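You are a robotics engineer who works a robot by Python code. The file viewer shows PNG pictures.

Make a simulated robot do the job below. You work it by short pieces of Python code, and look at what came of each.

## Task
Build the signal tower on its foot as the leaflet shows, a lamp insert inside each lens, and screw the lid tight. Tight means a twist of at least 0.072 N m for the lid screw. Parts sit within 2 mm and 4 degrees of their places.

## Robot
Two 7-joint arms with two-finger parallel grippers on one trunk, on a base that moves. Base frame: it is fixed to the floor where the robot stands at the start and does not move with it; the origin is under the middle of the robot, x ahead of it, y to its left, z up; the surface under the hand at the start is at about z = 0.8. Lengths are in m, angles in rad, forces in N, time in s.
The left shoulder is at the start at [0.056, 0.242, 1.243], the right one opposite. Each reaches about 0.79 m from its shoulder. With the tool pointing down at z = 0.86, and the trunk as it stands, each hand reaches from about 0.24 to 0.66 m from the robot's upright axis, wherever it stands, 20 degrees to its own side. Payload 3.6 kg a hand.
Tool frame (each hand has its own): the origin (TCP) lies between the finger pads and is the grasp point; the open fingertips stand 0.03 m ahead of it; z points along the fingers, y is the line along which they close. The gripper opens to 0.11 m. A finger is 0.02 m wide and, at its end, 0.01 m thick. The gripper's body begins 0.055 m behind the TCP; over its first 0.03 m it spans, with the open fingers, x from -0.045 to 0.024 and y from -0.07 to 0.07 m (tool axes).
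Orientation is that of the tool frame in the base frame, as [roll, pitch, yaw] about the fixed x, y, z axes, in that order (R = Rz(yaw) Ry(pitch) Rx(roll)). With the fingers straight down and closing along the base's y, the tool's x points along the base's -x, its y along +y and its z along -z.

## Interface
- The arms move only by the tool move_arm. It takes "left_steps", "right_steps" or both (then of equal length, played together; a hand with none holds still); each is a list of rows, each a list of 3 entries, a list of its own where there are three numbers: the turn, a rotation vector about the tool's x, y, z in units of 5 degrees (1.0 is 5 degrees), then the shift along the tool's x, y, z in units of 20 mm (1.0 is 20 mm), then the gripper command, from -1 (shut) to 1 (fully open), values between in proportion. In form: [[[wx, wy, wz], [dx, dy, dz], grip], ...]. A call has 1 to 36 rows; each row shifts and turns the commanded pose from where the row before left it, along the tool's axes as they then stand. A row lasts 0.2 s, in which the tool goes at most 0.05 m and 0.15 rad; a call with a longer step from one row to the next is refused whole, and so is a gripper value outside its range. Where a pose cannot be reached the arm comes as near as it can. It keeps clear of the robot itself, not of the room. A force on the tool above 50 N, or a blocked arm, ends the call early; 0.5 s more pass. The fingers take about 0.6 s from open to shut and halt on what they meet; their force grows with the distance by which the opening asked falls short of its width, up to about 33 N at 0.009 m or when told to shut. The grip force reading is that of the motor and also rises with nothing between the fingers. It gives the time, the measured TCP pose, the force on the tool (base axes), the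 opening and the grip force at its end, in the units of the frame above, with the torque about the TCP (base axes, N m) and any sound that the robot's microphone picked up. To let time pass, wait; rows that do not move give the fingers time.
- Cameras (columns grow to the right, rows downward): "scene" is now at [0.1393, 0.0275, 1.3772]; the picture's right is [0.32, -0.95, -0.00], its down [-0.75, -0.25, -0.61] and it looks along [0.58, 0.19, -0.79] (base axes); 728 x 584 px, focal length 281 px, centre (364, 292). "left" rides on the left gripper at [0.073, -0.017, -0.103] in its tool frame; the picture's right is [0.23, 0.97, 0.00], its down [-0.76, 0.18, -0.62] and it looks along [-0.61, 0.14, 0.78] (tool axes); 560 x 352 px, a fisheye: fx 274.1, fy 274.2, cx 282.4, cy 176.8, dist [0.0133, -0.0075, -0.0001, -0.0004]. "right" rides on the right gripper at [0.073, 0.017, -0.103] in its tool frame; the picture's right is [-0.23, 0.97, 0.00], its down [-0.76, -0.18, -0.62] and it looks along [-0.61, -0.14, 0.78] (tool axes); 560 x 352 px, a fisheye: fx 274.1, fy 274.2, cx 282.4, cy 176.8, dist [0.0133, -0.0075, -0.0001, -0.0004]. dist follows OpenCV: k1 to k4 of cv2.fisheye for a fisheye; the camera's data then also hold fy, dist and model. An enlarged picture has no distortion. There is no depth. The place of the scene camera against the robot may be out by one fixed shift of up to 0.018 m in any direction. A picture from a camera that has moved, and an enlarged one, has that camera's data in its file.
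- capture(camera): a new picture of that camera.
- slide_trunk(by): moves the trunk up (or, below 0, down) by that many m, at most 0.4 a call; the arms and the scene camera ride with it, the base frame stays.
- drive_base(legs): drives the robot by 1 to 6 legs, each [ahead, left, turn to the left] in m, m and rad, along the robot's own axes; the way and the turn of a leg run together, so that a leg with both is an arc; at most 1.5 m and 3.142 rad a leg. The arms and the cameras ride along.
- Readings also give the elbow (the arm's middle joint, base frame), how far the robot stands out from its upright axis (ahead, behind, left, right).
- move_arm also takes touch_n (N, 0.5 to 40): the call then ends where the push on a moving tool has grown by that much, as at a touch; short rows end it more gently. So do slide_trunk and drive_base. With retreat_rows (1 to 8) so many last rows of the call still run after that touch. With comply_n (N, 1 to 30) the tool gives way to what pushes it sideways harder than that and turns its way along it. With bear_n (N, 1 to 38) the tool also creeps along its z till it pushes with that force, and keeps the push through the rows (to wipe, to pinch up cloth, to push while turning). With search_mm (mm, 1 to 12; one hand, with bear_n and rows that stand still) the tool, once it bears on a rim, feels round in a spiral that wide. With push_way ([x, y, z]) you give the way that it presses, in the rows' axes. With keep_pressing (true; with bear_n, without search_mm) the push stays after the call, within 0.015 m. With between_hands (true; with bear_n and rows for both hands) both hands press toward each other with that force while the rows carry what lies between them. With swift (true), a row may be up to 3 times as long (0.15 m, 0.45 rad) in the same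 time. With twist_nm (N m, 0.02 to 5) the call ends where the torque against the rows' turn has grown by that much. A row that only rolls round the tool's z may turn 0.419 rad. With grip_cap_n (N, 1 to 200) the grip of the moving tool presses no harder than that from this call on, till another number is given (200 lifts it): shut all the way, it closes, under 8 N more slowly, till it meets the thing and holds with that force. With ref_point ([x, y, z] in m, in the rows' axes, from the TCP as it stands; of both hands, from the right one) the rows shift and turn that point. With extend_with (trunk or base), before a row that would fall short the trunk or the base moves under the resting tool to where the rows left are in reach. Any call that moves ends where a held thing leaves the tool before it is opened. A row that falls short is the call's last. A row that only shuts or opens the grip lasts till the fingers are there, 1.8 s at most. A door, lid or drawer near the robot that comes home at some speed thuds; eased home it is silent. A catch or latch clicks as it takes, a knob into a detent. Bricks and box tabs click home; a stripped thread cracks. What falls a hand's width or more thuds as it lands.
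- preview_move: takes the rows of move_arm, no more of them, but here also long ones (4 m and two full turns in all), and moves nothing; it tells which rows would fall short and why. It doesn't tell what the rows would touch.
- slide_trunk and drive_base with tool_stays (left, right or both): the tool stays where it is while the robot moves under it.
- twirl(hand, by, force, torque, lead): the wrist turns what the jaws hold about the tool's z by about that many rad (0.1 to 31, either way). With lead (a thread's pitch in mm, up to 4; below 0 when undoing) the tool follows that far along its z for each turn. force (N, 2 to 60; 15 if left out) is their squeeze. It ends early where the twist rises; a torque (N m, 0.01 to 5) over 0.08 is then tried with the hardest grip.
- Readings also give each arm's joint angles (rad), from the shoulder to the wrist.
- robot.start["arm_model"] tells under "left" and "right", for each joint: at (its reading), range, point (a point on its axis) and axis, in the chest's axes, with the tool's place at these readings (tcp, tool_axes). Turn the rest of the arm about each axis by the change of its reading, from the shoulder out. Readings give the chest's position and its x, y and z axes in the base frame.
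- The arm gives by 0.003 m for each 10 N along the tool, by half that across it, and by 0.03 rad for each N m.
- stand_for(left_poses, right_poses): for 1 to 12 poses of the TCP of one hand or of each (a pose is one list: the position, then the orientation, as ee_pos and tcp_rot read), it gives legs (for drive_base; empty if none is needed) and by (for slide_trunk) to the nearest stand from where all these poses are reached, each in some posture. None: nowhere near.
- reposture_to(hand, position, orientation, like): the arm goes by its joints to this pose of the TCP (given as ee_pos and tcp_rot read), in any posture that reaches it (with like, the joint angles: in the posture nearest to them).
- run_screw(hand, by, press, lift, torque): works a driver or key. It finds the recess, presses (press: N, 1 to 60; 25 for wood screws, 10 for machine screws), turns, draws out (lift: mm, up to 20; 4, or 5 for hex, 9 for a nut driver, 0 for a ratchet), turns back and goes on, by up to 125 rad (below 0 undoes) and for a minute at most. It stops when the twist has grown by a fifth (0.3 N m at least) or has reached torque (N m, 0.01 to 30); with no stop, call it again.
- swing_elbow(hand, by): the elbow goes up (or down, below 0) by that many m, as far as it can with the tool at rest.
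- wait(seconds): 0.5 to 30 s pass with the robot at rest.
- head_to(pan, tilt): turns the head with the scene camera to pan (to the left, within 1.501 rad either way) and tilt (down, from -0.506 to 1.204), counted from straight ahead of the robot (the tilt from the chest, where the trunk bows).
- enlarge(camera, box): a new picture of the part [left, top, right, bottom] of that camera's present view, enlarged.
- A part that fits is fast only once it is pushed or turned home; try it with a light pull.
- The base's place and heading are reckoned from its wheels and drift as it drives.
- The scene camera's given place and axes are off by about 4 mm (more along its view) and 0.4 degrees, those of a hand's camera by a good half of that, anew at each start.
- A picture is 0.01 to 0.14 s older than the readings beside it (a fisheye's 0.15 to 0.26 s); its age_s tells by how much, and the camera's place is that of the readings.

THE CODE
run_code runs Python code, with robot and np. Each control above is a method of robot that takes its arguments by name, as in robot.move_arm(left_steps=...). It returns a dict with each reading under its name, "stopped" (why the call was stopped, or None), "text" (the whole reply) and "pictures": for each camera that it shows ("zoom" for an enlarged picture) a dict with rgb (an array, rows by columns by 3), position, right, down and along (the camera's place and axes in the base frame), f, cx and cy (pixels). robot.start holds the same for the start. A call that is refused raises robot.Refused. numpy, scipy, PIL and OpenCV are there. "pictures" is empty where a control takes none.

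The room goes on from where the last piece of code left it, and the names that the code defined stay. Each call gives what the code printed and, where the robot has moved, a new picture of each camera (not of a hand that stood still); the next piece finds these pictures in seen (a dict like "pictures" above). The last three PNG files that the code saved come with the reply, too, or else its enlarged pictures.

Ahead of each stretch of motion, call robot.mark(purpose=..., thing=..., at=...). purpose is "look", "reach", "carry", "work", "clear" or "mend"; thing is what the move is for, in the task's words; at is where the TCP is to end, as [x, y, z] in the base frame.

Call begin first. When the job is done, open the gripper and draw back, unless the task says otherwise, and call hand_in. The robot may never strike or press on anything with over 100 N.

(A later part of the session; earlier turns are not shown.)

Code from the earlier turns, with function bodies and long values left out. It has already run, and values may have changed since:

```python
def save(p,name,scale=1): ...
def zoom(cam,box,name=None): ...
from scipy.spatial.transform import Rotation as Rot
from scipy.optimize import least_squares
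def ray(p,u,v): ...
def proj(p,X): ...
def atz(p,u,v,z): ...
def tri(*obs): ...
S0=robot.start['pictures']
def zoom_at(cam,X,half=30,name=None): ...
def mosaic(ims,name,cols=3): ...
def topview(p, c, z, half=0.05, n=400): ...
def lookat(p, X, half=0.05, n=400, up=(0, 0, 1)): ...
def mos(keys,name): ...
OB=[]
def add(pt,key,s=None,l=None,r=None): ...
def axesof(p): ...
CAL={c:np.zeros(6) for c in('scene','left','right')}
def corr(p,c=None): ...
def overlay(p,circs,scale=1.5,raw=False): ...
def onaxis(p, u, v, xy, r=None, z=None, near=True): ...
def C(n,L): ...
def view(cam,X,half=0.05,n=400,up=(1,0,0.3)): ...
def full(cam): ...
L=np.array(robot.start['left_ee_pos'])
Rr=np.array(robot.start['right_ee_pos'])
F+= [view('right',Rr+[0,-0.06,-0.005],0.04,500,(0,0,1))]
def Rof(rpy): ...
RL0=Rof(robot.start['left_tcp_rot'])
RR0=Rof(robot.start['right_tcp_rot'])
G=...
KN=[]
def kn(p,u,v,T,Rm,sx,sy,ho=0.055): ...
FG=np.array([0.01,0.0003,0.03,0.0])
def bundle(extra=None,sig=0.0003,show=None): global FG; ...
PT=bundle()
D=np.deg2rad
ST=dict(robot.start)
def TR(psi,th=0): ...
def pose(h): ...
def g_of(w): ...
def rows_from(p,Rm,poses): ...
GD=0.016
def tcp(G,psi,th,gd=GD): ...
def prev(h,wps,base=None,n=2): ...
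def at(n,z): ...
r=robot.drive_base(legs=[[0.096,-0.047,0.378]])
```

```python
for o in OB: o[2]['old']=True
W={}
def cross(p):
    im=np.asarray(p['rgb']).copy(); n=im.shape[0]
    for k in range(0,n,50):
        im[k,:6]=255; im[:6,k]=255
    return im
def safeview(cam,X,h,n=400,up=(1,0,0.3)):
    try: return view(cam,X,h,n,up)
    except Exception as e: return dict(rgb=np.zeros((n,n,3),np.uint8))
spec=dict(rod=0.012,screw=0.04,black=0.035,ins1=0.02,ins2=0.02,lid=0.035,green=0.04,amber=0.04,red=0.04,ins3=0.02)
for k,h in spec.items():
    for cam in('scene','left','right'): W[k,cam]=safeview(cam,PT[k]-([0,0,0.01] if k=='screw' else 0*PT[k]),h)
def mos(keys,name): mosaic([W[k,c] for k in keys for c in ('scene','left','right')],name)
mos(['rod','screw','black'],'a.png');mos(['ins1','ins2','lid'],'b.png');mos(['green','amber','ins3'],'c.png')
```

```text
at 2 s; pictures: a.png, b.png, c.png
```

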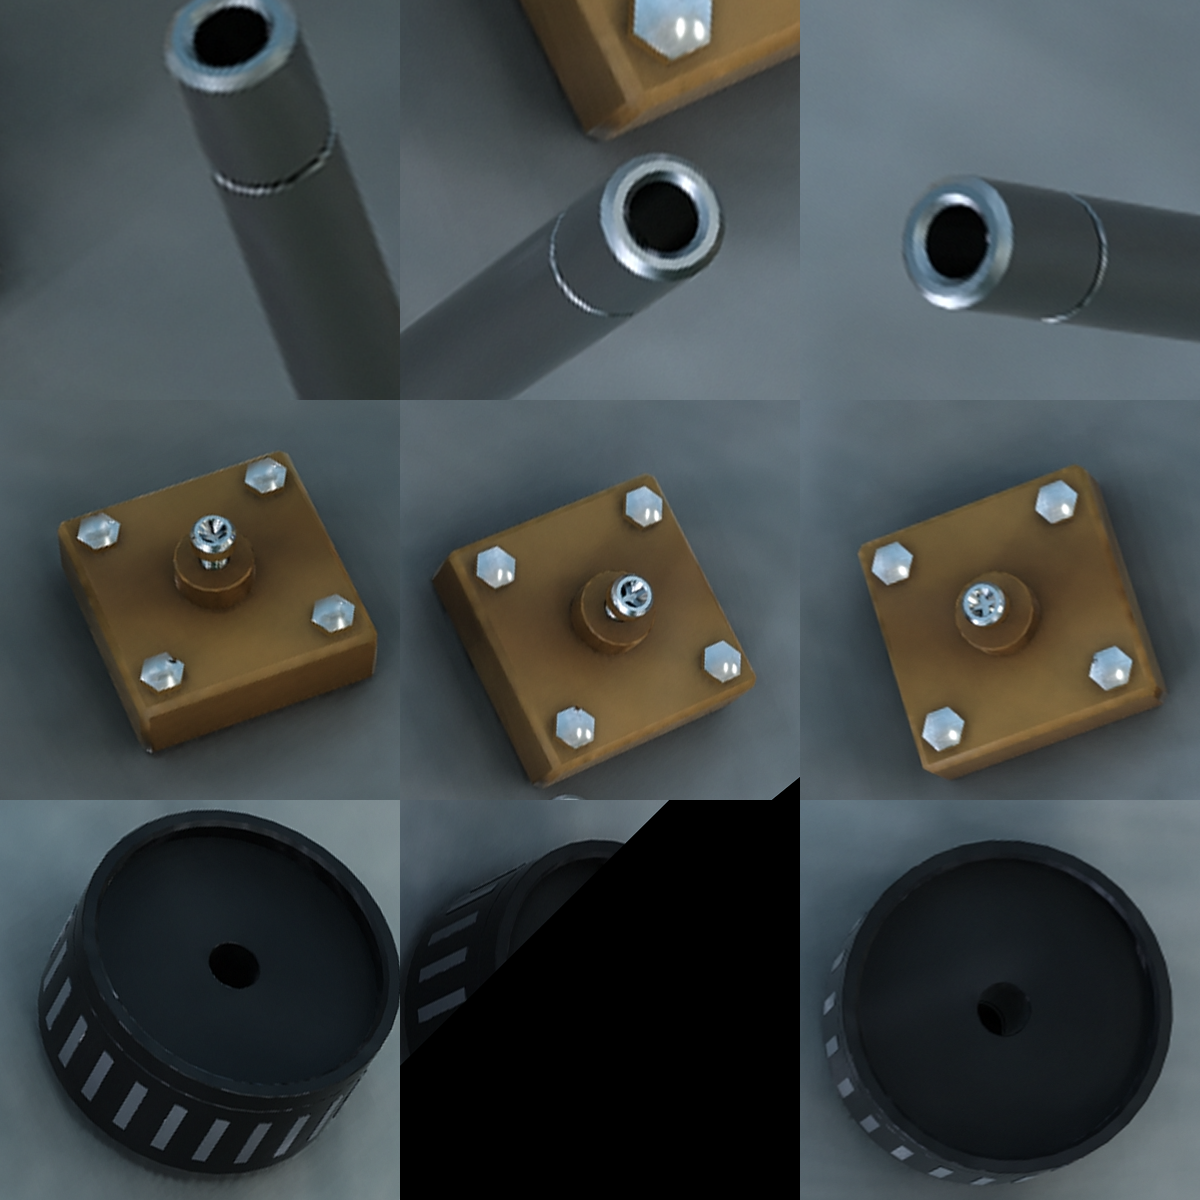

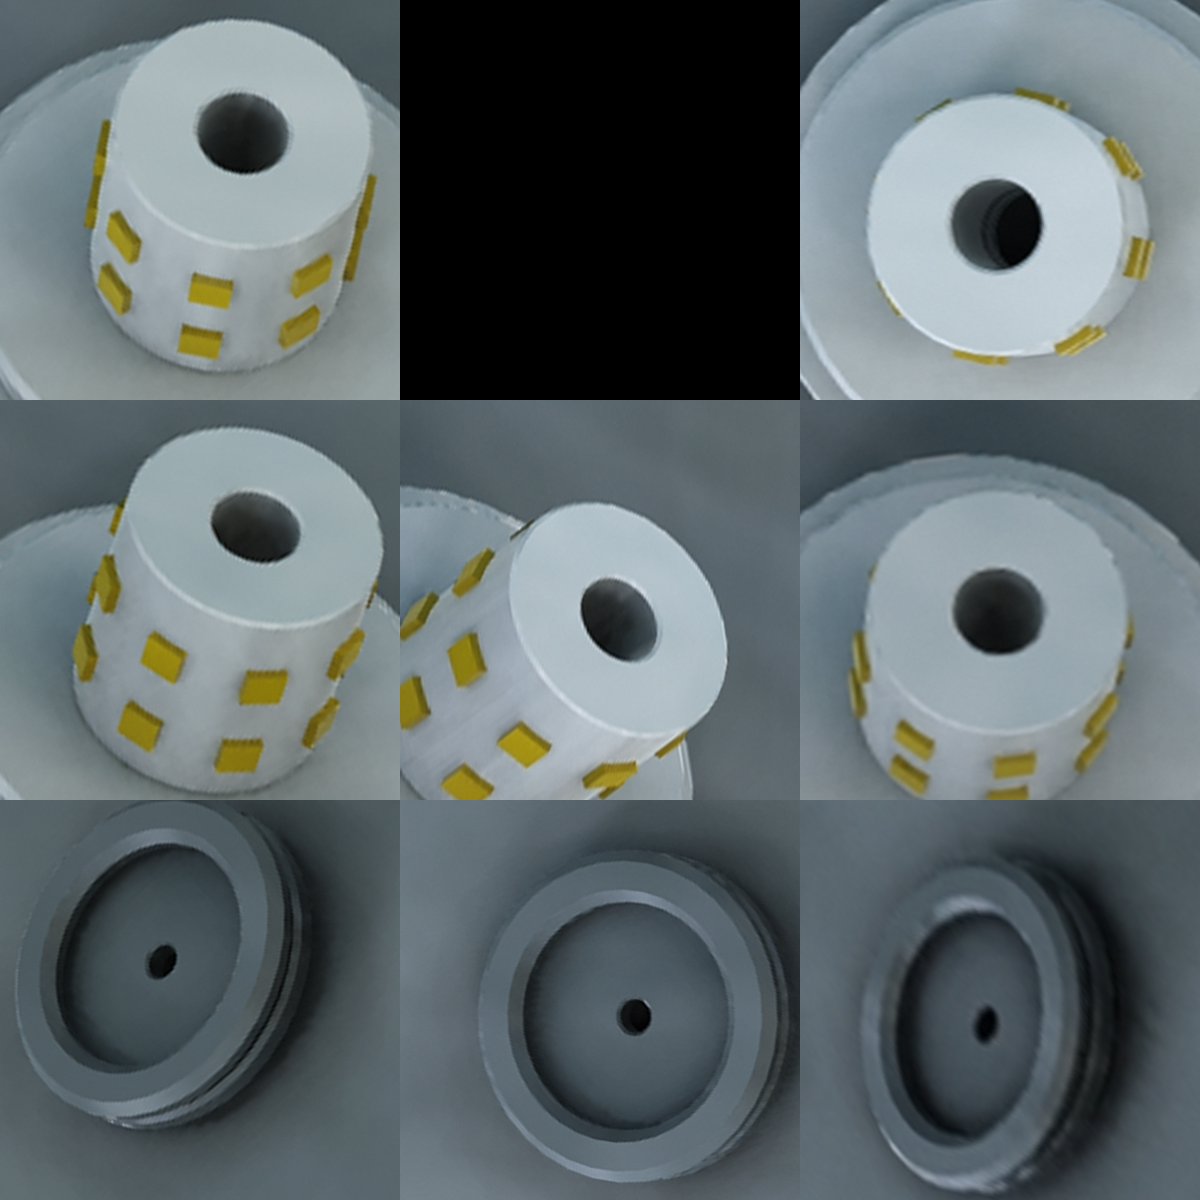

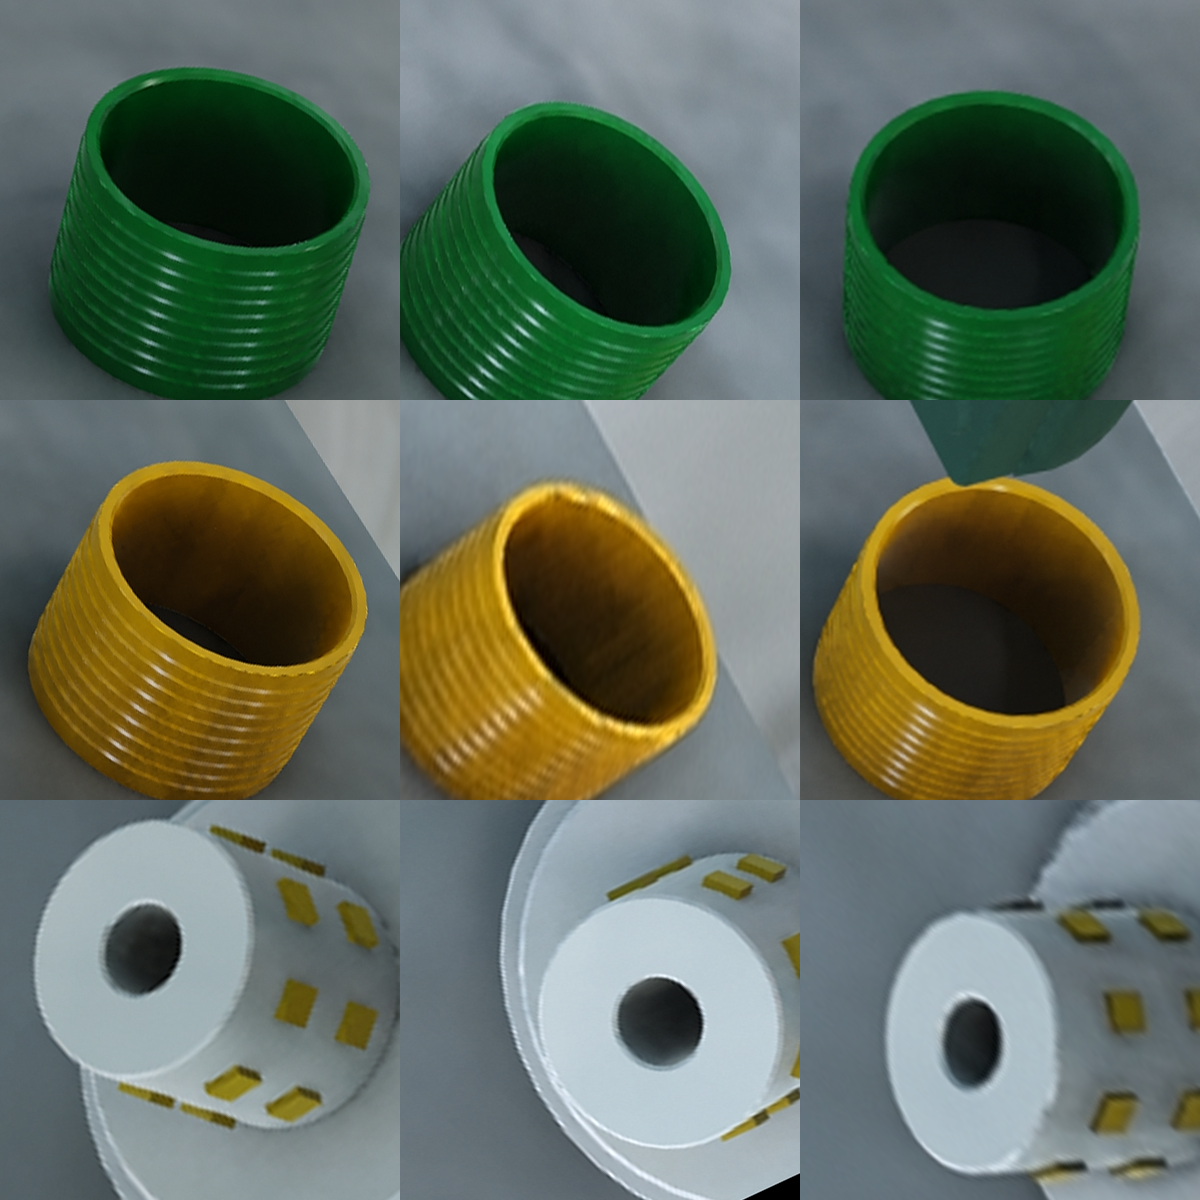

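```python
def addW(pt,key,s=None,l=None,r=None,src=None):
    src=W if src is None else src
    for cam,uv in (('scene',s),('left',l),('right',r)):
        if uv is not None: OB.append((pt,cam,src[key,cam],uv[0],uv[1]))
addW('rod','rod',(231,32),(263,215),(155,242))
addW('sa','screw',(98,131),(96,167),(92,164));addW('sb','screw',(265,76),(244,106),(256,101));addW('sc','screw',(334,213),(322,261),(311,267));addW('sd','screw',(162,271),(175,327),(143,329));addW('screw','screw',(213,131),(234,195),(183,203))
addW('black','black',(234,165),None,(204,209));addW('ins1','ins1',(243,132),None,(196,224));addW('ins2','ins2',(255,126),(219,219),(198,211));addW('lid','lid',(161,162),(234,217),(186,224))
addW('green','green',(228,162),(206,219),(194,205));addW('amber','amber',(233,170),None,(201,203));addW('ins3','ins3',(142,148),(259,222),(171,242))
ODO=np.zeros(3)
_corr=corr
def corr(p,c=None,odo=None):
    q=_corr(p,c)
    if p.get('old'):
        odo=ODO if odo is None else odo; Rm=Rof([0,0,odo[2]])
        q['position']=Rm@q['position']+[odo[0],odo[1],0]
        for k in('right','down','along'): q[k]=Rm@q[k]
    return q
def bundle(extra=None,sig=0.0003,show=None):
    global FG,ODO
    names=sorted({o[0] for o in OB}); cams=['scene','left','right']
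    X0=np.array([tri(*[(corr(o[2]),o[3],o[4]) for o in OB if o[0]==n])[0] for n in names])
    def res(x):
        C={c:x[6*i:6*i+6] for i,c in enumerate(cams)}; g=x[18:22]; odo=x[22:25]; X=dict(zip(names,x[25:].reshape(-1,3))); R=[]
        for n,c,p,u,v in OB:
            q=corr(p,C[c],odo); e=(proj(q,X[n])[0]-[u,v])/p['f']*np.linalg.norm(X[n]-q['position']); R+=list(e/sig)
        for p,u,v,T,Rm,sx,sy,ho in KN:
            Y=T+Rm@[sx*g[0]+g[3],sy*(ho+g[1]),g[2]]; q=corr(p,C[p['cam']]); e=(proj(q,Y)[0]-[u,v])/p['f']*np.linalg.norm(Y-q['position']); R+=list(e/sig)
        R+=list(C['scene']/([0.009]*3+[0.005]*3)); R+=list(odo/0.01)
        R+=list((g-[0.01,0.0003,0.03,0])/[0.001,0.0005,0.003,0.0003])
        for c in('left','right'): R+=list(C[c]/([0.002,0.002,0.003]+[0.004]*3))
        for gg in (['fA','fB','fC','fD'],['sa','sb','sc','sd'],['ins1','ins2','ins3'],['green','amber','red']):
            z=np.array([X[n][2] for n in gg]); R+=list((z-z.mean())/0.0003)
        R+=list((np.mean([X[n] for n in['fA','fB','fC','fD']],0)-X['rod'])[:2]/0.0005)
        if extra: R+=list(extra(X,C))
        return np.array(R)
    s=least_squares(res,np.r_[CAL['scene'],CAL['left'],CAL['right'],FG,ODO,X0.ravel()],x_scale=0.001,max_nfev=6)
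    cov=np.linalg.inv(s.jac.T@s.jac); sd=np.sqrt(np.diag(cov))
    for i,c in enumerate(cams): CAL[c]=s.x[6*i:6*i+6]; print(c,CAL[c],sd[6*i:6*i+6])
    FG=s.x[18:22]; ODO=s.x[22:25]; print('finger',FG,sd[18:22],'odo',ODO)
    X=dict(zip(names,s.x[25:].reshape(-1,3)))
    for i,n in enumerate(names):
        if show is None or n in show: print(n,X[n],sd[25+3*i:28+3*i])
    m=2*(len(OB)+len(KN)); print('rms',np.sqrt(np.mean(s.fun[:m]**2))*sig, 'max',np.abs(s.fun[:m]).max()*sig, np.abs(s.fun[:m]).argmax()//2,len(OB))
    return X
PT=bundle()
```

```text
scene [-0.0063  0.0055  0.0109 -0.0082  0.0055 -0.0051] [0.0005 0.001  0.0012 0.0009 0.001  0.0008]
left [ 0.0017  0.0038  0.0008  0.0016 -0.0032  0.0042] [0.0002 0.001  0.0012 0.0012 0.0009 0.0008]
right [-0.0017 -0.0015  0.0047  0.0007 -0.0041  0.0031] [0.0002 0.001  0.0012 0.001  0.001  0.0007]
finger [0.0097 0.0009 0.0281 0.0001] [0.0001 0.0001 0.0015 0.0003] odo [ 0.0001 -0.0019 -0.0001]
amber [ 0.792  -0.2348  0.8415] [0.0008 0.0007 0.0017]
black [ 0.5676 -0.1576  0.8289] [0.0006 0.0004 0.0017]
dhole [0.8561 0.1296 0.8355] [0.0017 0.0005 0.0021]
dneck [0.7732 0.0951 0.8159] [0.0013 0.0004 0.002 ]
dtip [0.6831 0.0547 0.8088] [0.001  0.0004 0.0019]
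fA [0.5229 0.2012 0.8097] [0.0006 0.0004 0.0017]
fB [0.5487 0.1362 0.8098] [0.0006 0.0004 0.0017]
fC [0.4838 0.1103 0.8098] [0.0005 0.0003 0.0017]
fD [0.4577 0.1753 0.8098] [0.0005 0.0004 0.0017]
green [ 0.882  -0.1007  0.8414] [0.001  0.0006 0.0017]
ins1 [ 0.518  -0.0072  0.8415] [0.0005 0.0003 0.0016]
ins2 [ 0.6799 -0.097   0.8416] [0.0007 0.0004 0.0016]
ins3 [0.3082 0.4349 0.8413] [0.0006 0.0006 0.0016]
lid [0.3923 0.5252 0.8095] [0.0007 0.0008 0.0017]
red [0.4017 0.3496 0.8418] [0.0006 0.0006 0.0017]
rod [0.5037 0.156  1.0137] [0.0004 0.0003 0.0015]
sa [0.6006 0.0958 0.8196] [0.0006 0.0003 0.0016]
sb [0.614  0.0623 0.8196] [0.0006 0.0003 0.0016]
sc [0.5807 0.049  0.8196] [0.0006 0.0003 0.0016]
screw [0.5905 0.0724 0.8339] [0.0006 0.0003 0.0016]
sd [0.5672 0.0824 0.8196] [0.0005 0.0003 0.0016]
rms 0.00024813623608775393 max 0.0010001602212283442 102 91
at 2 s; pictures: none, as the robot has not moved
```

```python
CUR={}
for h in('left','right'):
    CUR[h]=np.r_[ST[h+'_ee_pos'],np.rad2deg(ST[h+'_tcp_rot'][2])%360,0,0.11]
def S(G,psi,th,w,gd=GD): return np.r_[tcp(G,psi,th,gd),psi,th,w]
def mlen(a,b): 
    d=b-a; return max(np.linalg.norm(d[:3])/0.046,np.hypot(D(d[3]),D(d[4]))/0.14,1e-9)
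def plan(h,wps,speed=1.0,blend=0.45,acc=0.35,hold=0):
    P=[CUR[h]]+[np.array(w,float) for w in wps]; pts=[P[0]]
    for i in range(1,len(P)-1):
        la,lb=mlen(P[i-1],P[i]),mlen(P[i],P[i+1]); b=blend[i-1] if isinstance(blend,(list,tuple)) else blend; m=min(la,lb)*b
        A=P[i]+(P[i-1]-P[i])*min(m*1.5/la,b); B=P[i]+(P[i+1]-P[i])*min(m*1.5/lb,b)
        for t in np.linspace(0,1,12): pts.append((1-t)**2*A+2*t*(1-t)*P[i]+t*t*B)
    pts.append(P[-1]); pts=np.array(pts)
    s=np.r_[0,np.cumsum([mlen(pts[i],pts[i+1]) for i in range(len(pts)-1)])]
    n=1
    while True:
        k=np.arange(n); v=np.minimum(speed,np.minimum((k+0.7)*acc,(n-k-0.4)*acc*0.8))
        if v.sum()>=s[-1]: break
        n+=1
    ss=np.cumsum(v)*s[-1]/v.sum()
    X=np.array([np.interp(ss,s,pts[:,j]) for j in range(6)]).T
    return np.vstack([X]+[X[-1:]]*hold)
def torows(h,X,frm='meas'):
    p,Rm=pose(h) if frm=='meas' else (CUR[h][:3],TR(*CUR[h][3:5]))
    return rows_from(p,Rm,[(x[:3],TR(x[3],x[4]),g_of(x[5])) for x in X])
def rep(h,r=None):
    p,Rm=pose(h); c=CUR[h]
    print(h,'t',ST['time_s'],'pos',p,'err mm',np.round((p-c[:3])*1000,1),'rot err',np.round(Rot.from_matrix(Rm@TR(c[3],c[4]).T).as_rotvec(),3),'F',ST[h+'_wrist_force'],'T',ST[h+'_wrist_torque'],'w',ST[h+'_grip_width'],ST[h+'_grip_force'],'q',ST[h+'_joint angles'],'chest',ST['chest position'])
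    if r is not None:
        known=set(robot.start.keys()); print('stopped:',r['stopped'],{k:v for k,v in r.items() if k not in known})
def run(h,X,frm='meas',check=True,**kw):
    rows=torows(h,X,frm); assert len(rows)<=36,len(rows)
    if check:
        t=robot.preview_move(**{h+'_steps':rows})['text']
        if 'every row is in reach' not in t: print('PREVIEW',t); raise RuntimeError('not in reach')
    r=robot.move_arm(**{h+'_steps':rows},**kw); ST.update(r); CUR[h]=X[-1].copy(); rep(h,r); return r
def go(h,wps,speed=1.0,blend=0.45,hold=0,frm='meas',acc=0.35,**kw): return run(h,plan(h,wps,speed,blend,acc,hold),frm,**kw)
gb=S(at('black',0.824),75,52,0.085)
pre=gb.copy(); pre[:3]+=[-0.005,-0.02,0.045]
hi=S(np.array(at('black',0.98))+[0,-0.03,0],100,45,0.09)
robot.mark(purpose='reach',thing='black module',at=list(map(float,gb[:3])))
r=go('right',[hi,pre])
```

```text
right t 6.7 pos [ 0.557  -0.1913  0.8799] err mm [-2.3 -1.5  1. ] rot err [-0.001  0.001 -0.001] F [0.6, -0.3, 0.7] T [-0.03, -0.01, 0.0] w 0.0871 0.0 q [0.965, 1.464, -1.719, 1.974, -0.3, 0.215, -2.023] chest [0.141, -0.015, 1.2454]
stopped: None {"right joints allow a turn about the tool's z of": [5.76, -1.745]}
at 7 s; pictures: scene, right
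```

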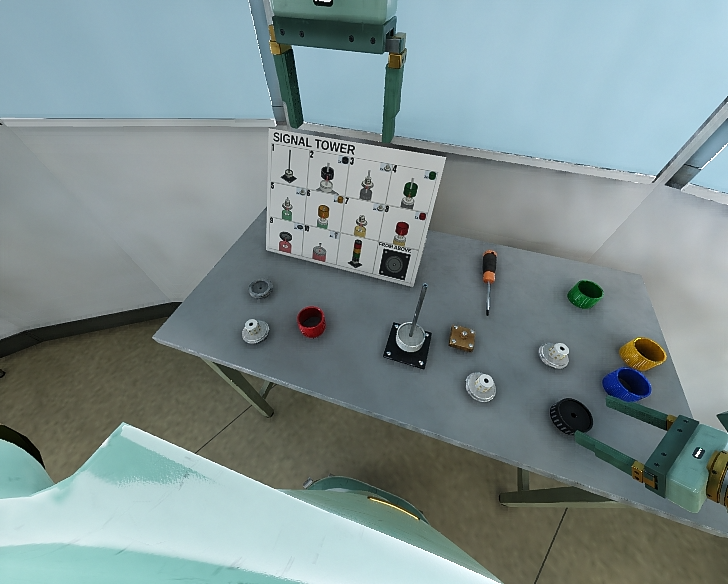

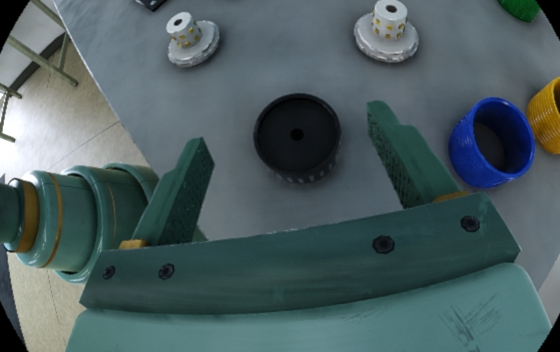

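```python
def cview(cam,X,half=0.02,n=400,up=(1,0,0.3)):
    # view centred on X by the calibrated camera
    p=full(cam); q=corr(p); u,v=proj(q,X)[0]; o,d=ray(p,u,v)
    return view(cam,o+d*np.linalg.norm(np.array(X)-q['position']),half,n,up)
p,Rm=pose('right'); ho=ST['right_grip_width']/2
A=[cview('right',PT[k],0.016) for k in('black','ins1','ins2')]+[cview('scene',p+Rm@[0.0097,s*ho,0.028],0.016) for s in(1,-1)]+[cview('scene',PT['black'],0.016)]
mosaic(A,'a.png')
```

```text
at 7 s; pictures: a.png
```

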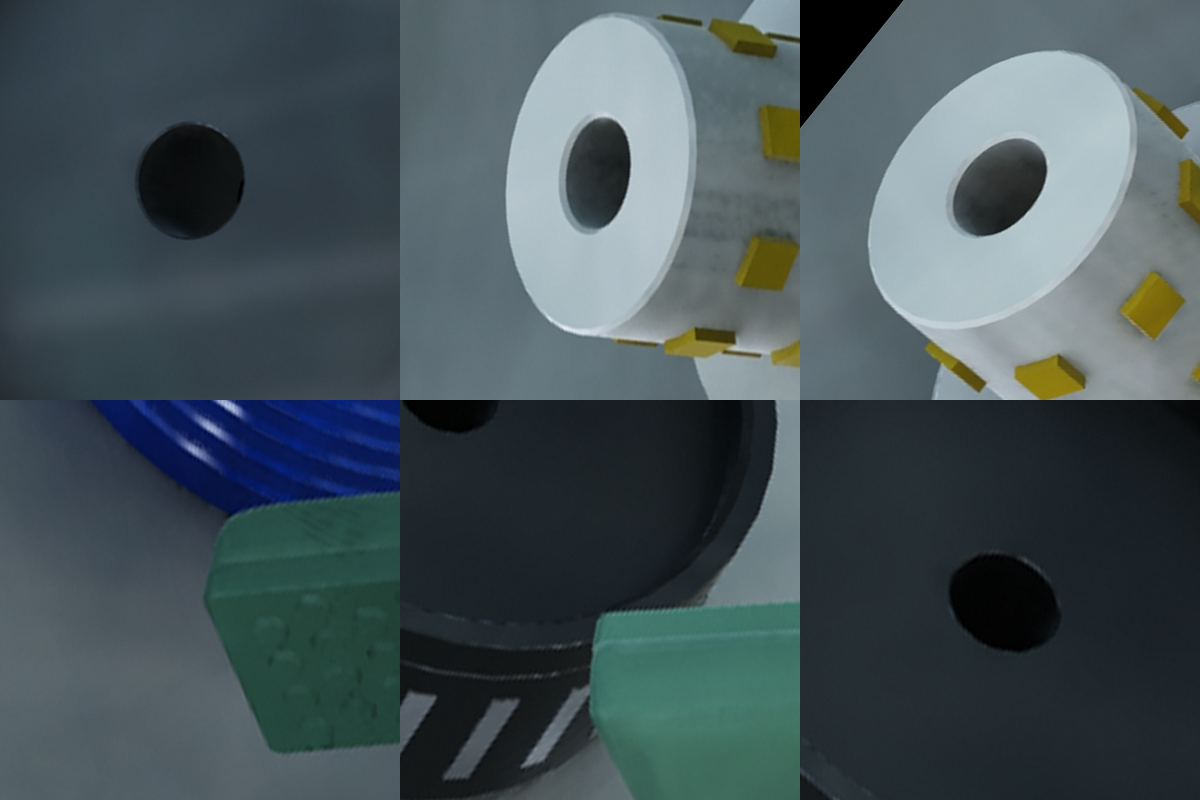

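```python
OB+=[('black','right',A[0],190,181),('ins1','right',A[1],195,173),('ins2','right',A[2],197,184)]
kn(A[3],203,200,p,Rm,1,1,ho);kn(A[3],272,354,p,Rm,-1,1,ho);kn(A[4],197,213,p,Rm,1,-1,ho)
PT=bundle(show=['black','rod','ins1','ins2','green','amber'])
```

```text
scene [-0.0063  0.0053  0.0108 -0.0075  0.0061 -0.0055] [0.0005 0.0005 0.0007 0.0008 0.001  0.0006]
left [ 0.0017  0.0041  0.0005  0.0005 -0.0035  0.0036] [0.0002 0.0004 0.0006 0.001  0.0008 0.0006]
right [-0.0017 -0.001   0.0045 -0.0004 -0.0042  0.0028] [0.0002 0.0004 0.0007 0.0008 0.0009 0.0006]
finger [ 0.0097  0.0008  0.0276 -0.0001] [0.0001 0.0001 0.0006 0.0002] odo [ 0.0001 -0.0016 -0.0002]
amber [ 0.7931 -0.2351  0.8419] [0.0005 0.0005 0.0007]
black [ 0.5684 -0.1577  0.8294] [0.0003 0.0003 0.0006]
green [ 0.8832 -0.1008  0.8417] [0.0006 0.0005 0.0007]
ins1 [ 0.5189 -0.0072  0.8417] [0.0003 0.0003 0.0006]
ins2 [ 0.6809 -0.0971  0.8417] [0.0003 0.0003 0.0006]
rod [0.5043 0.1561 1.014 ] [0.0003 0.0002 0.0006]
rms 0.0002558923066705627 max 0.0010773427865756865 105 94
at 7 s; pictures: none, as the robot has not moved
```

```python
def shut(X,n=1):
    Y=X[-1:].copy(); Y[0,5]=0; return np.vstack([X]+[Y]*n)
gb=S([0.5688,-0.1575,0.824],75,52,0.08)
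X=plan('right',[gb],speed=0.5,hold=1)
r=run('right',shut(X),grip_cap_n=22)
```

```text
right t 9.1 pos [ 0.5654 -0.1692  0.834 ] err mm [-0.1  0.5  0.1] rot err [ 0.005  0.    -0.002] F [-0.2, -0.2, -0.4] T [-0.02, 0.03, 0.01] w 0.0572 19.6 q [0.752, 1.306, -1.548, 1.824, -0.169, 0.202, -2.19] chest [0.1411, -0.0149, 1.2454]
stopped: None {'left_mean force': [0.2, 0.16, 0.01], 'right_mean force': [0.17, -0.03, 0.03], "right joints allow a turn about the tool's z of": [6.283, -1.571]}
at 9 s; pictures: scene, right
```

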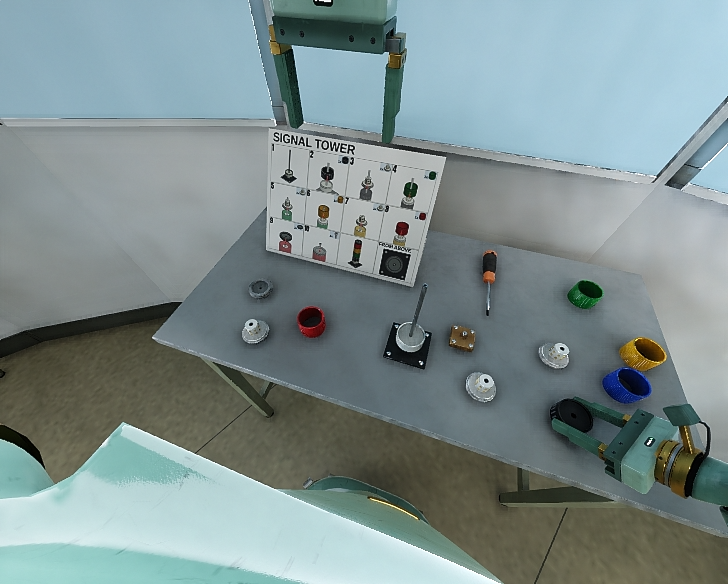

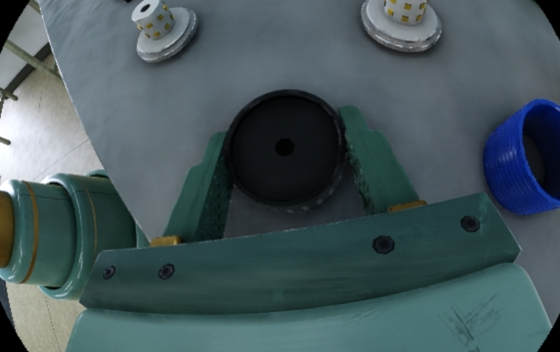

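```python
from scipy.ndimage import map_coordinates,gaussian_filter1d
def fitcirc(p,c,r,win=0.002,sign=0,arc=None,it=2):
    # fit a level circle near centre c, radius r, to image edges; sign +1: brighter outside
    q=corr(p); im=np.asarray(p['rgb']).astype(float); c=np.array(c,float)
    for k in range(it):
        ts=np.linspace(0,2*np.pi,90,endpoint=False) if arc is None else np.concatenate([np.linspace(D(a),D(b),40) for a,b in arc])
        rs=np.linspace(r-win,r+win,81); E=[]
        for t in ts:
            uv=proj(q,np.c_[c[0]+rs*np.cos(t),c[1]+rs*np.sin(t),np.full(len(rs),c[2])])
            pr=np.array([gaussian_filter1d(map_coordinates(im[...,j],[uv[:,1],uv[:,0]],order=1),1.5,order=1,mode='nearest') for j in range(3)])
            g=pr.sum(0)*sign if sign else np.linalg.norm(pr,axis=0)
            rr=rs[np.argmax(g)]; E.append([c[0]+rr*np.cos(t),c[1]+rr*np.sin(t)])
        E=np.array(E); s=least_squares(lambda x:np.linalg.norm(E-x[:2],axis=1)-x[2],[c[0],c[1],r],loss='cauchy',f_scale=0.0001,x_scale=0.001)
        c[:2]=s.x[:2]; r=s.x[2]; win=max(win/3,0.0004)
    return c,r,float(np.median(np.abs(s.fun)))
def meas(cams,c,r,sign=0,half=None,win=0.002,name='a.png',arc=None,extra=[]):
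    out={};ims=[];obs=[]
    for cam in cams:
        p=cview(cam,c,half or max(r*1.35,0.012)); cc,rr,e=fitcirc(p,c,r,win,sign,arc)
        print(cam,cc,'r %.2f res %.2f'%(rr*1000,e*1000)); out[cam]=cc; out[cam+'_pic']=p
        ims.append(overlay(p,[(*cc,rr)],1)); q=corr(p); obs.append((q,*proj(q,cc)[0]))
    if len(obs)>1: out['tri'],e=tri(*obs); print('tri',out['tri'],e)
    if name: mosaic(ims+list(extra),name)
    return out
def tool(h,X): p,Rm=pose(h); return Rm.T@(np.array(X)-p)
def world(h,x): p,Rm=pose(h); return p+Rm@np.array(x)
m=meas(['right','scene'],PT['black'],0.0045,1); hole_t=tool('right',m['right']); up_t=pose('right')[1].T@[0,0,1]; print(hole_t,up_t)
m=meas(['left','scene'],PT['rod']-[0,0,0.0004],0.0022,1,half=0.006,win=0.001,name='c.png'); RODV=m
c=corr(full('right'))['position']
B=[cview('scene',c-[0,0,0.03],0.1,600),safeview('left',c-[0,0,0.03],0.1,600,(0,0,1))]
mosaic([overlay(b,[(*c,0.002),(*c,0.02)]+[(*PT['black'][:2],z,0.004) for z in(0.86,0.9,0.94,0.967)],1) if 'f' in b else b for b in B],'b.png')
```

```text
right [ 0.5685 -0.1583  0.8294] r 4.70 res 0.04
scene [ 0.5673 -0.1581  0.8294] r 4.60 res 0.06
tri [ 0.5682 -0.1582  0.8285] [0.43, 0.43]
[0.0033 0.0002 0.0118] [ 0.7907 -0.0016 -0.6122]
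left [0.5038 0.1566 1.0136] r 2.44 res 0.06
scene [0.504  0.1559 1.0136] r 2.27 res 0.04
tri [0.5042 0.1562 1.013 ] [0.31, 0.31]
at 9 s; pictures: a.png, c.png, b.png
```

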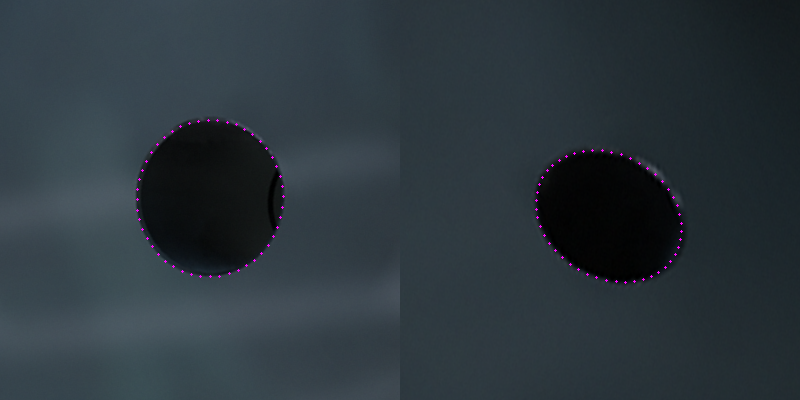

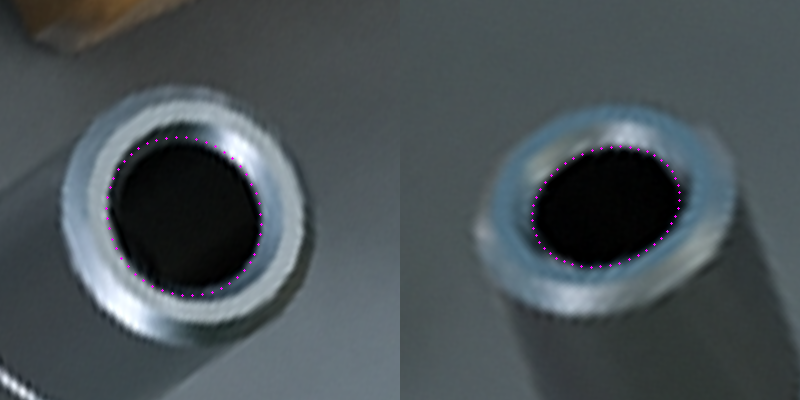

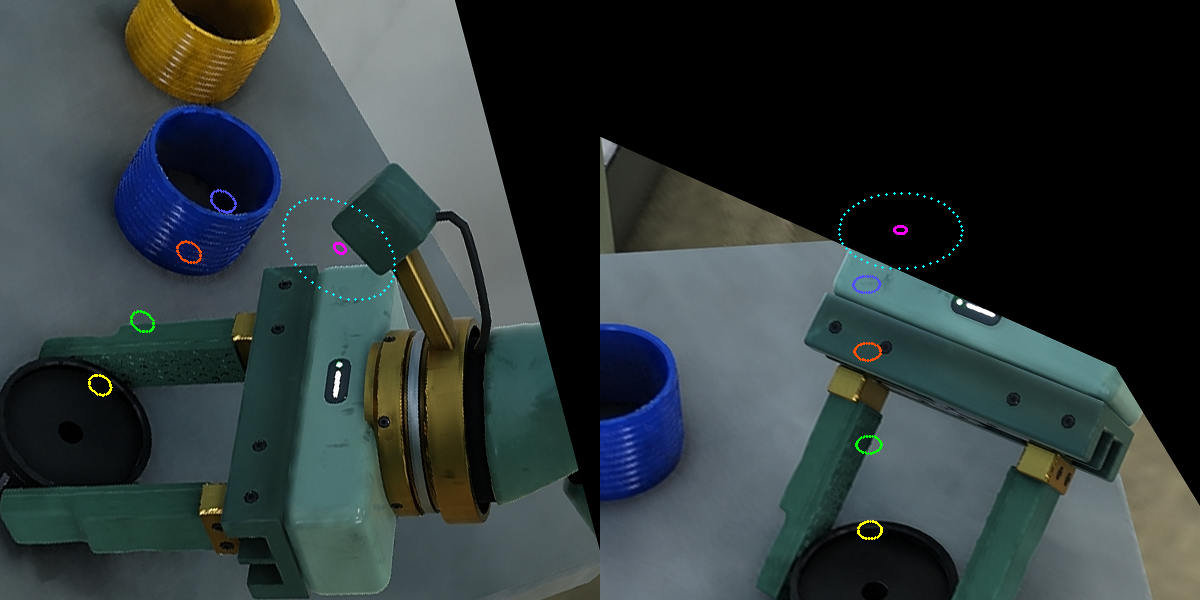

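```python
ROD=np.array([0.5043,0.1561,1.014])
def SH(pt_t,X,psi,th,w=0): return np.r_[np.array(X,float)-TR(psi,th)@pt_t,psi,th,w]
def up(s,dz,dx=0,dy=0,w=None):
    s=np.array(s,float).copy(); s[:3]+=[dx,dy,dz]
    if w is not None: s[5]=w
    return s
hov=SH(hole_t,[ROD[0],ROD[1],1.049],80,52.2)
robot.mark(purpose='carry',thing='black module',at=[float(hov[0]),float(hov[1]),0.882])
r=go('right',[up(CUR['right'],0.08),up(hov,0.018,0.02,-0.11),up(hov,0.016),hov],hold=1)
Hh=world('right',hole_t); print(Hh)
m=meas(['right','scene','left'],Hh,0.0046,1)
print(tool('right',m['right']))
mosaic([cview(c,ROD+[0,0,0.015],0.05,600,(0,0,1)) for c in('scene','left')],'b.png')
```

```text
right t 13.2 pos [0.5049 0.1454 1.0519] err mm [ 2.8  0.5 -1.8] rot err [-0.005 -0.003  0.   ] F [-0.4, -0.3, -0.8] T [0.03, 0.0, 0.01] w 0.0572 20.0 q [1.574, 0.599, -1.73, 2.154, -2.646, 0.848, 0.667] chest [0.1411, -0.0146, 1.2453]
stopped: None {"right joints allow a turn about the tool's z of": [3.316, -4.189]}
[0.5071 0.1566 1.0472]
right [0.5048 0.1577 1.0472] r 4.72 res 0.04
scene [0.5056 0.1569 1.0472] r 4.60 res 0.07
left [0.5051 0.1574 1.0472] r 4.70 res 0.06
tri [0.505  0.1573 1.0476] [0.3, 0.51, 0.29]
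[ 0.0037 -0.0022  0.0124]
at 13 s; pictures: scene, right, a.png, b.png
```

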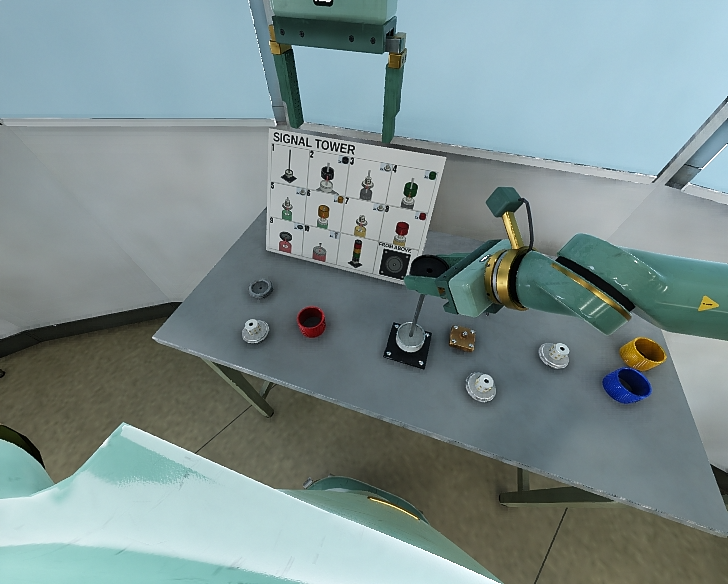

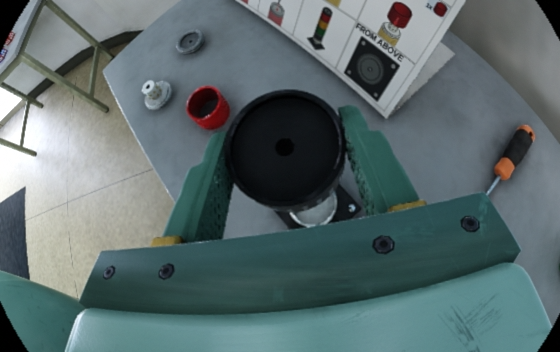

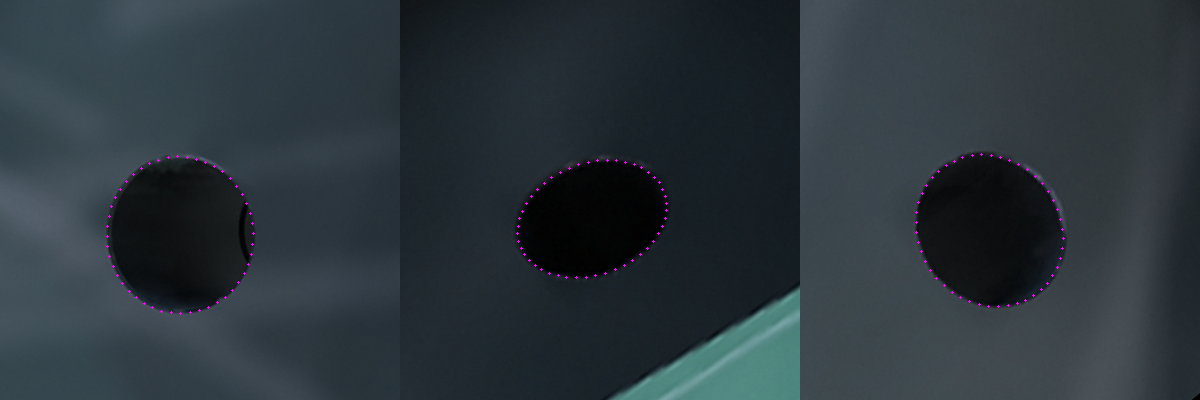

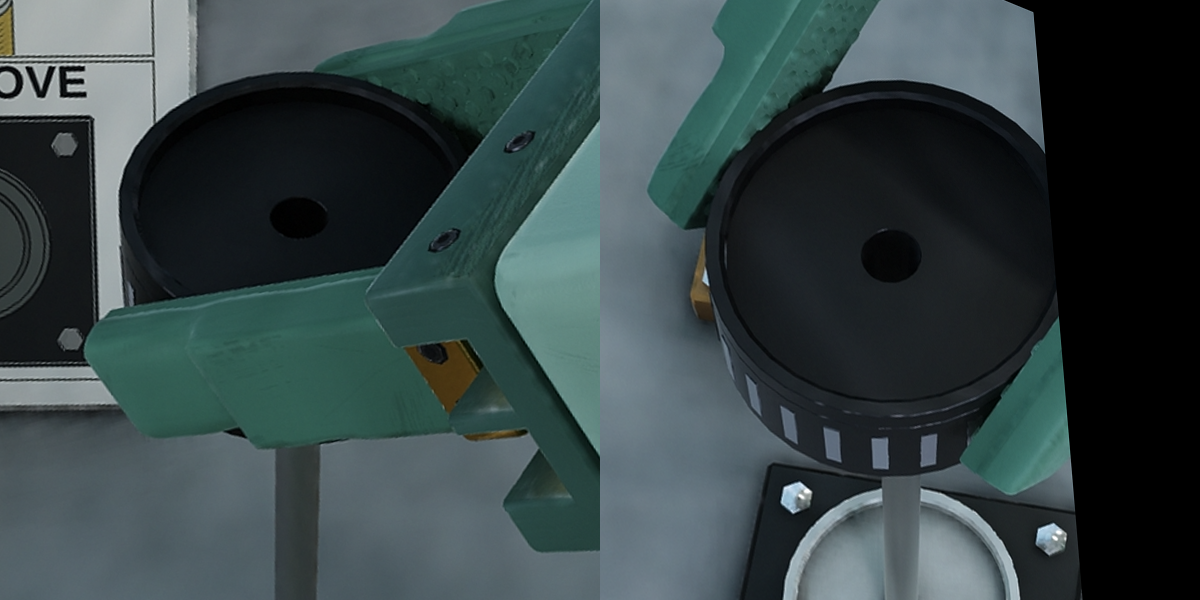

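```python
def mount(res,h):
    pic=res['pictures'][h]; p=np.array(res[h+'_ee_pos']); Rm=Rof(res[h+'_tcp_rot'])
    return Rm.T@(np.array(pic['position'])-p),Rm.T@axesof(pic)
for res in(robot.start,r):
    a,b=mount(res,'right'); print(a,Rot.from_matrix(b).as_rotvec())
MT={h:mount(robot.start,h) for h in('left','right')}
def pose(h):
    pic=robot.capture(camera=h)['pictures'][h]; Rm=Rot.from_matrix(axesof(pic)@MT[h][1].T).as_matrix()
    return np.array(pic['position'])-Rm@MT[h][0],Rm
rep('right'); print(tool('right',m['right']))
```

```text
[ 0.0728  0.0172 -0.1043] [-0.4798 -0.6028  1.7221]
Traceback (most recent call last):
  File "code24", line 6, in <module>
    a,b=mount(res,'right'); print(a,Rot.from_matrix(b).as_rotvec())
        ~~~~~^^^^^^^^^^^^^
  File "code24", line 3, in mount
    pic=res['pictures'][h]; p=np.array(res[h+'_ee_pos']); Rm=Rof(res[h+'_tcp_rot'])
        ~~~~~~~~~~~~~~~^^^
KeyError: 'right'
at 13 s; pictures: none, as the robot has not moved
```

```python
MS={'left':[],'right':[]}
def mount(res,h,pic=None):
    pic=pic or robot.capture(camera=h)['pictures'][h]; p=np.array(res[h+'_ee_pos']); Rm=Rof(res[h+'_tcp_rot'])
    return Rm.T@(np.array(pic['position'])-p),Rm.T@axesof(pic)
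for h in MS:
    MS[h].append(mount(robot.start,h,S0[h])); MS[h].append(mount(ST,h))
    for a,b in MS[h]: print(h,a,b.T.ravel())
    am=robot.start['arm_model'][h]; Ca=np.array(robot.start['chest axes']).T
    print('  model',((Ca@np.array(am['tool_axes']).T).T@axesof(S0[h])).T.ravel())
def nominal(s,az=0.2296,el=0.6741):
    rt=np.array([-s*np.sin(az),np.cos(az),0]); al=np.array([-np.sin(el)*np.cos(az),-s*np.sin(el)*np.sin(az),np.cos(el)])
    return np.array([0.073,s*0.01706,-0.103]),np.c_[rt,np.cross(al,rt),al]
MT={'left':nominal(-1),'right':nominal(1)}; print(MT['right'][1].T.ravel())
def pose_of(h,pos,B): Rm=Rot.from_matrix(B@MT[h][1].T).as_matrix(); return np.array(pos)-Rm@MT[h][0],Rm
L1=pose_of('left',S0['left']['position'],axesof(S0['left']));R1=pose_of('right',S0['right']['position'],axesof(S0['right']));R2=pose_of('right',A[0]['position'],A[0]['B'])
print(L1[0],R1[0],R2[0],pre[:3])
for i,k in enumerate(KN):
    T=R2 if i>=12 else (L1 if k[3] is L else R1); KN[i]=k[:3]+T+k[5:]
PT=bundle()
rep('right')
```

```text
left [ 0.0729 -0.0172 -0.1017] [ 0.2259  0.9741  0.     -0.7611  0.1765 -0.6243 -0.6082  0.1411  0.7812]
left [ 0.0746 -0.0168 -0.1022] [ 0.2255  0.9742  0.0009 -0.7614  0.1768 -0.6238 -0.6078  0.1401  0.7816]
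  model [ 0.2274  0.9737  0.0005 -0.7607  0.178  -0.6242 -0.6079  0.1417  0.7812]
right [ 0.0728  0.0172 -0.1043] [-0.2258  0.9741 -0.0006 -0.7612 -0.1768 -0.624  -0.608  -0.1405  0.7814]
right [ 0.0742  0.0153 -0.1026] [-0.2266  0.974  -0.0004 -0.7608 -0.1772 -0.6242 -0.6081 -0.1411  0.7813]
  model [-0.2269  0.9739 -0.0011 -0.7615 -0.1779 -0.6231 -0.6071 -0.1406  0.782 ]
[-0.2276  0.9738  0.     -0.7608 -0.1778 -0.6242 -0.6078 -0.1421  0.7813]
[0.4835 0.1793 1.2336] [ 0.4342 -0.1905  1.2217] [ 0.5565 -0.1903  0.881 ] [ 0.5593 -0.1898  0.8789]
scene [-0.0062  0.0049  0.0109 -0.0085  0.0066 -0.0067] [0.0005 0.0005 0.0007 0.0008 0.001  0.0006]
left [ 0.0016  0.0036  0.0005  0.0006 -0.0036  0.0021] [0.0002 0.0004 0.0006 0.001  0.0008 0.0006]
right [-0.001  -0.0002  0.0037  0.0001 -0.0058  0.0008] [0.0002 0.0004 0.0007 0.0008 0.0009 0.0006]
finger [0.0097 0.0008 0.0268 0.0003] [0.0001 0.0001 0.0006 0.0002] odo [ 0.0005 -0.0015 -0.0004]
amber [ 0.7938 -0.2356  0.842 ] [0.0005 0.0005 0.0007]
black [ 0.5687 -0.1582  0.8296] [0.0003 0.0003 0.0006]
dhole [0.8576 0.1294 0.8354] [0.0015 0.0004 0.0014]
dneck [0.7744 0.0948 0.816 ] [0.0011 0.0004 0.0013]
dtip [0.6842 0.0543 0.8091] [0.0008 0.0004 0.0011]
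fA [0.5236 0.2006 0.8102] [0.0004 0.0003 0.0007]
fB [0.5495 0.1357 0.8103] [0.0004 0.0003 0.0007]
fC [0.4846 0.1098 0.8104] [0.0003 0.0003 0.0007]
fD [0.4585 0.1747 0.8104] [0.0004 0.0003 0.0007]
green [ 0.8837 -0.1011  0.8419] [0.0006 0.0005 0.0007]
ins1 [ 0.5189 -0.0076  0.8422] [0.0003 0.0003 0.0006]
ins2 [ 0.6811 -0.0975  0.8421] [0.0003 0.0003 0.0006]
ins3 [0.3088 0.4337 0.8418] [0.0005 0.0005 0.0006]
lid [0.3928 0.5241 0.8098] [0.0006 0.0006 0.0008]
red [0.4023 0.3487 0.8422] [0.0004 0.0005 0.0007]
rod [0.5042 0.1557 1.0145] [0.0003 0.0002 0.0006]
sa [0.6014 0.0953 0.8202] [0.0003 0.0003 0.0006]
sb [0.6149 0.0619 0.8202] [0.0003 0.0003 0.0006]
sc [0.5816 0.0485 0.8202] [0.0003 0.0003 0.0006]
screw [0.5913 0.072  0.8346] [0.0003 0.0003 0.0007]
sd [0.568  0.0819 0.8202] [0.0003 0.0003 0.0006]
rms 0.00020893242356511145 max 0.000713298019097152 88 94
right t 13.2 pos [0.5049 0.1454 1.0519] err mm [ 2.8  0.5 -1.8] rot err [-0.005 -0.003  0.   ] F [-0.4, -0.3, -0.8] T [0.03, 0.0, 0.01] w 0.0572 20.0 q [1.574, 0.599, -1.73, 2.154, -2.646, 0.848, 0.667] chest [0.1411, -0.0146, 1.2453]
at 13 s; pictures: none, as the robot has not moved
```

```python
MT={'left':nominal(-1,0.2285),'right':nominal(1,0.2285)}
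def pose(h):
    pic=robot.capture(camera=h)['pictures'][h]; return pose_of(h,pic['position'],axesof(pic))
rep('right')
print('after drive',pose_of('right',W['rod','right']['position'],W['rod','right']['B'])[0])
m=meas(['right','scene','left'],[0.505,0.157,1.048],0.0046,1)
print(tool('right',m['tri']))
def rodline(cam,z0,z1,xy=None,r=0.004):
    # lateral offset (mm) of the rod seen by cam against xy, at several heights
    xy=ROD if xy is None else xy
    p=cview(cam,[xy[0],xy[1],(z0+z1)/2],max((z1-z0)/2,0.012),500,(0,0,1)); q=corr(p); im=np.asarray(p['rgb']).astype(float)
    d=np.array(xy[:2])-q['position'][:2]; d/=np.linalg.norm(d); n=np.array([-d[1],d[0]]); out=[]
    for z in np.linspace(z0,z1,7):
        s=np.linspace(-r-0.003,r+0.003,281); uv=proj(q,np.c_[xy[0]+s*n[0],xy[1]+s*n[1],np.full(len(s),z)])
        g=np.linalg.norm([gaussian_filter1d(map_coordinates(im[...,j],[uv[:,1],uv[:,0]],order=1),2,order=1,mode='nearest') for j in range(3)],axis=0)
        a=s[np.argmax(g*(s<-r+0.002))]; b=s[np.argmax(g*(s>r-0.002))]; out.append(((a+b)/2*1000,(b-a)*1000))
    print(cam,'normal',n,np.round(np.array(out).T,2)); return n,np.median(np.array(out)[:,0])/1000
ROD=PT['rod'].copy()
rodline('scene',0.92,0.985); rodline('left',0.90,0.95)
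for c in('scene','left'):
    print(c,fitcirc(RODV[c+'_pic'],ROD-[0,0,0.0004],0.0023,0.001,1), RODV[c+'_pic']['position'],m[c+'_pic']['position'])
```

```text
right t 13.2 pos [0.5034 0.1467 1.0526] err mm [ 1.3  1.8 -1.1] rot err [-0.005 -0.003 -0.   ] F [-0.4, -0.3, -0.8] T [0.03, 0.0, 0.01] w 0.0572 20.0 q [1.574, 0.599, -1.73, 2.154, -2.646, 0.848, 0.667] chest [0.1411, -0.0146, 1.2453]
after drive [ 0.58   -0.0494  1.2209]
right [0.5051 0.1566 1.048 ] r 4.71 res 0.03
scene [0.5052 0.1565 1.048 ] r 4.59 res 0.07
left [0.5049 0.1573 1.048 ] r 4.71 res 0.07
tri [0.5052 0.1568 1.0476] [0.11, 0.34, 0.32]
[ 0.0024 -0.      0.0112]
scene normal [-0.3404  0.9403] [[-0.33 -0.15 -0.17 -0.13 -0.15 -0.1  -0.1 ]
 [ 7.75  8.    7.95  8.05  7.9   8.    7.9 ]]
left normal [0.8521 0.5233] [[-0.4  -0.35 -0.37 -0.32 -0.3   1.18  0.6 ]
 [ 8.    8.    7.75  8.15  8.1  11.35  9.7 ]]
scene (array([0.5039, 0.1555, 1.0141]), np.float64(0.002264546903194598), 3.820519736566258e-05) [0.2255 0.0473 1.3772] [0.2255 0.0476 1.3772]
left (array([0.5036, 0.1563, 1.0141]), np.float64(0.0024362186645053856), 6.0347166099277436e-05) [0.4296 0.2713 1.3372] [0.4295 0.2716 1.3371]
at 13 s; pictures: a.png
```

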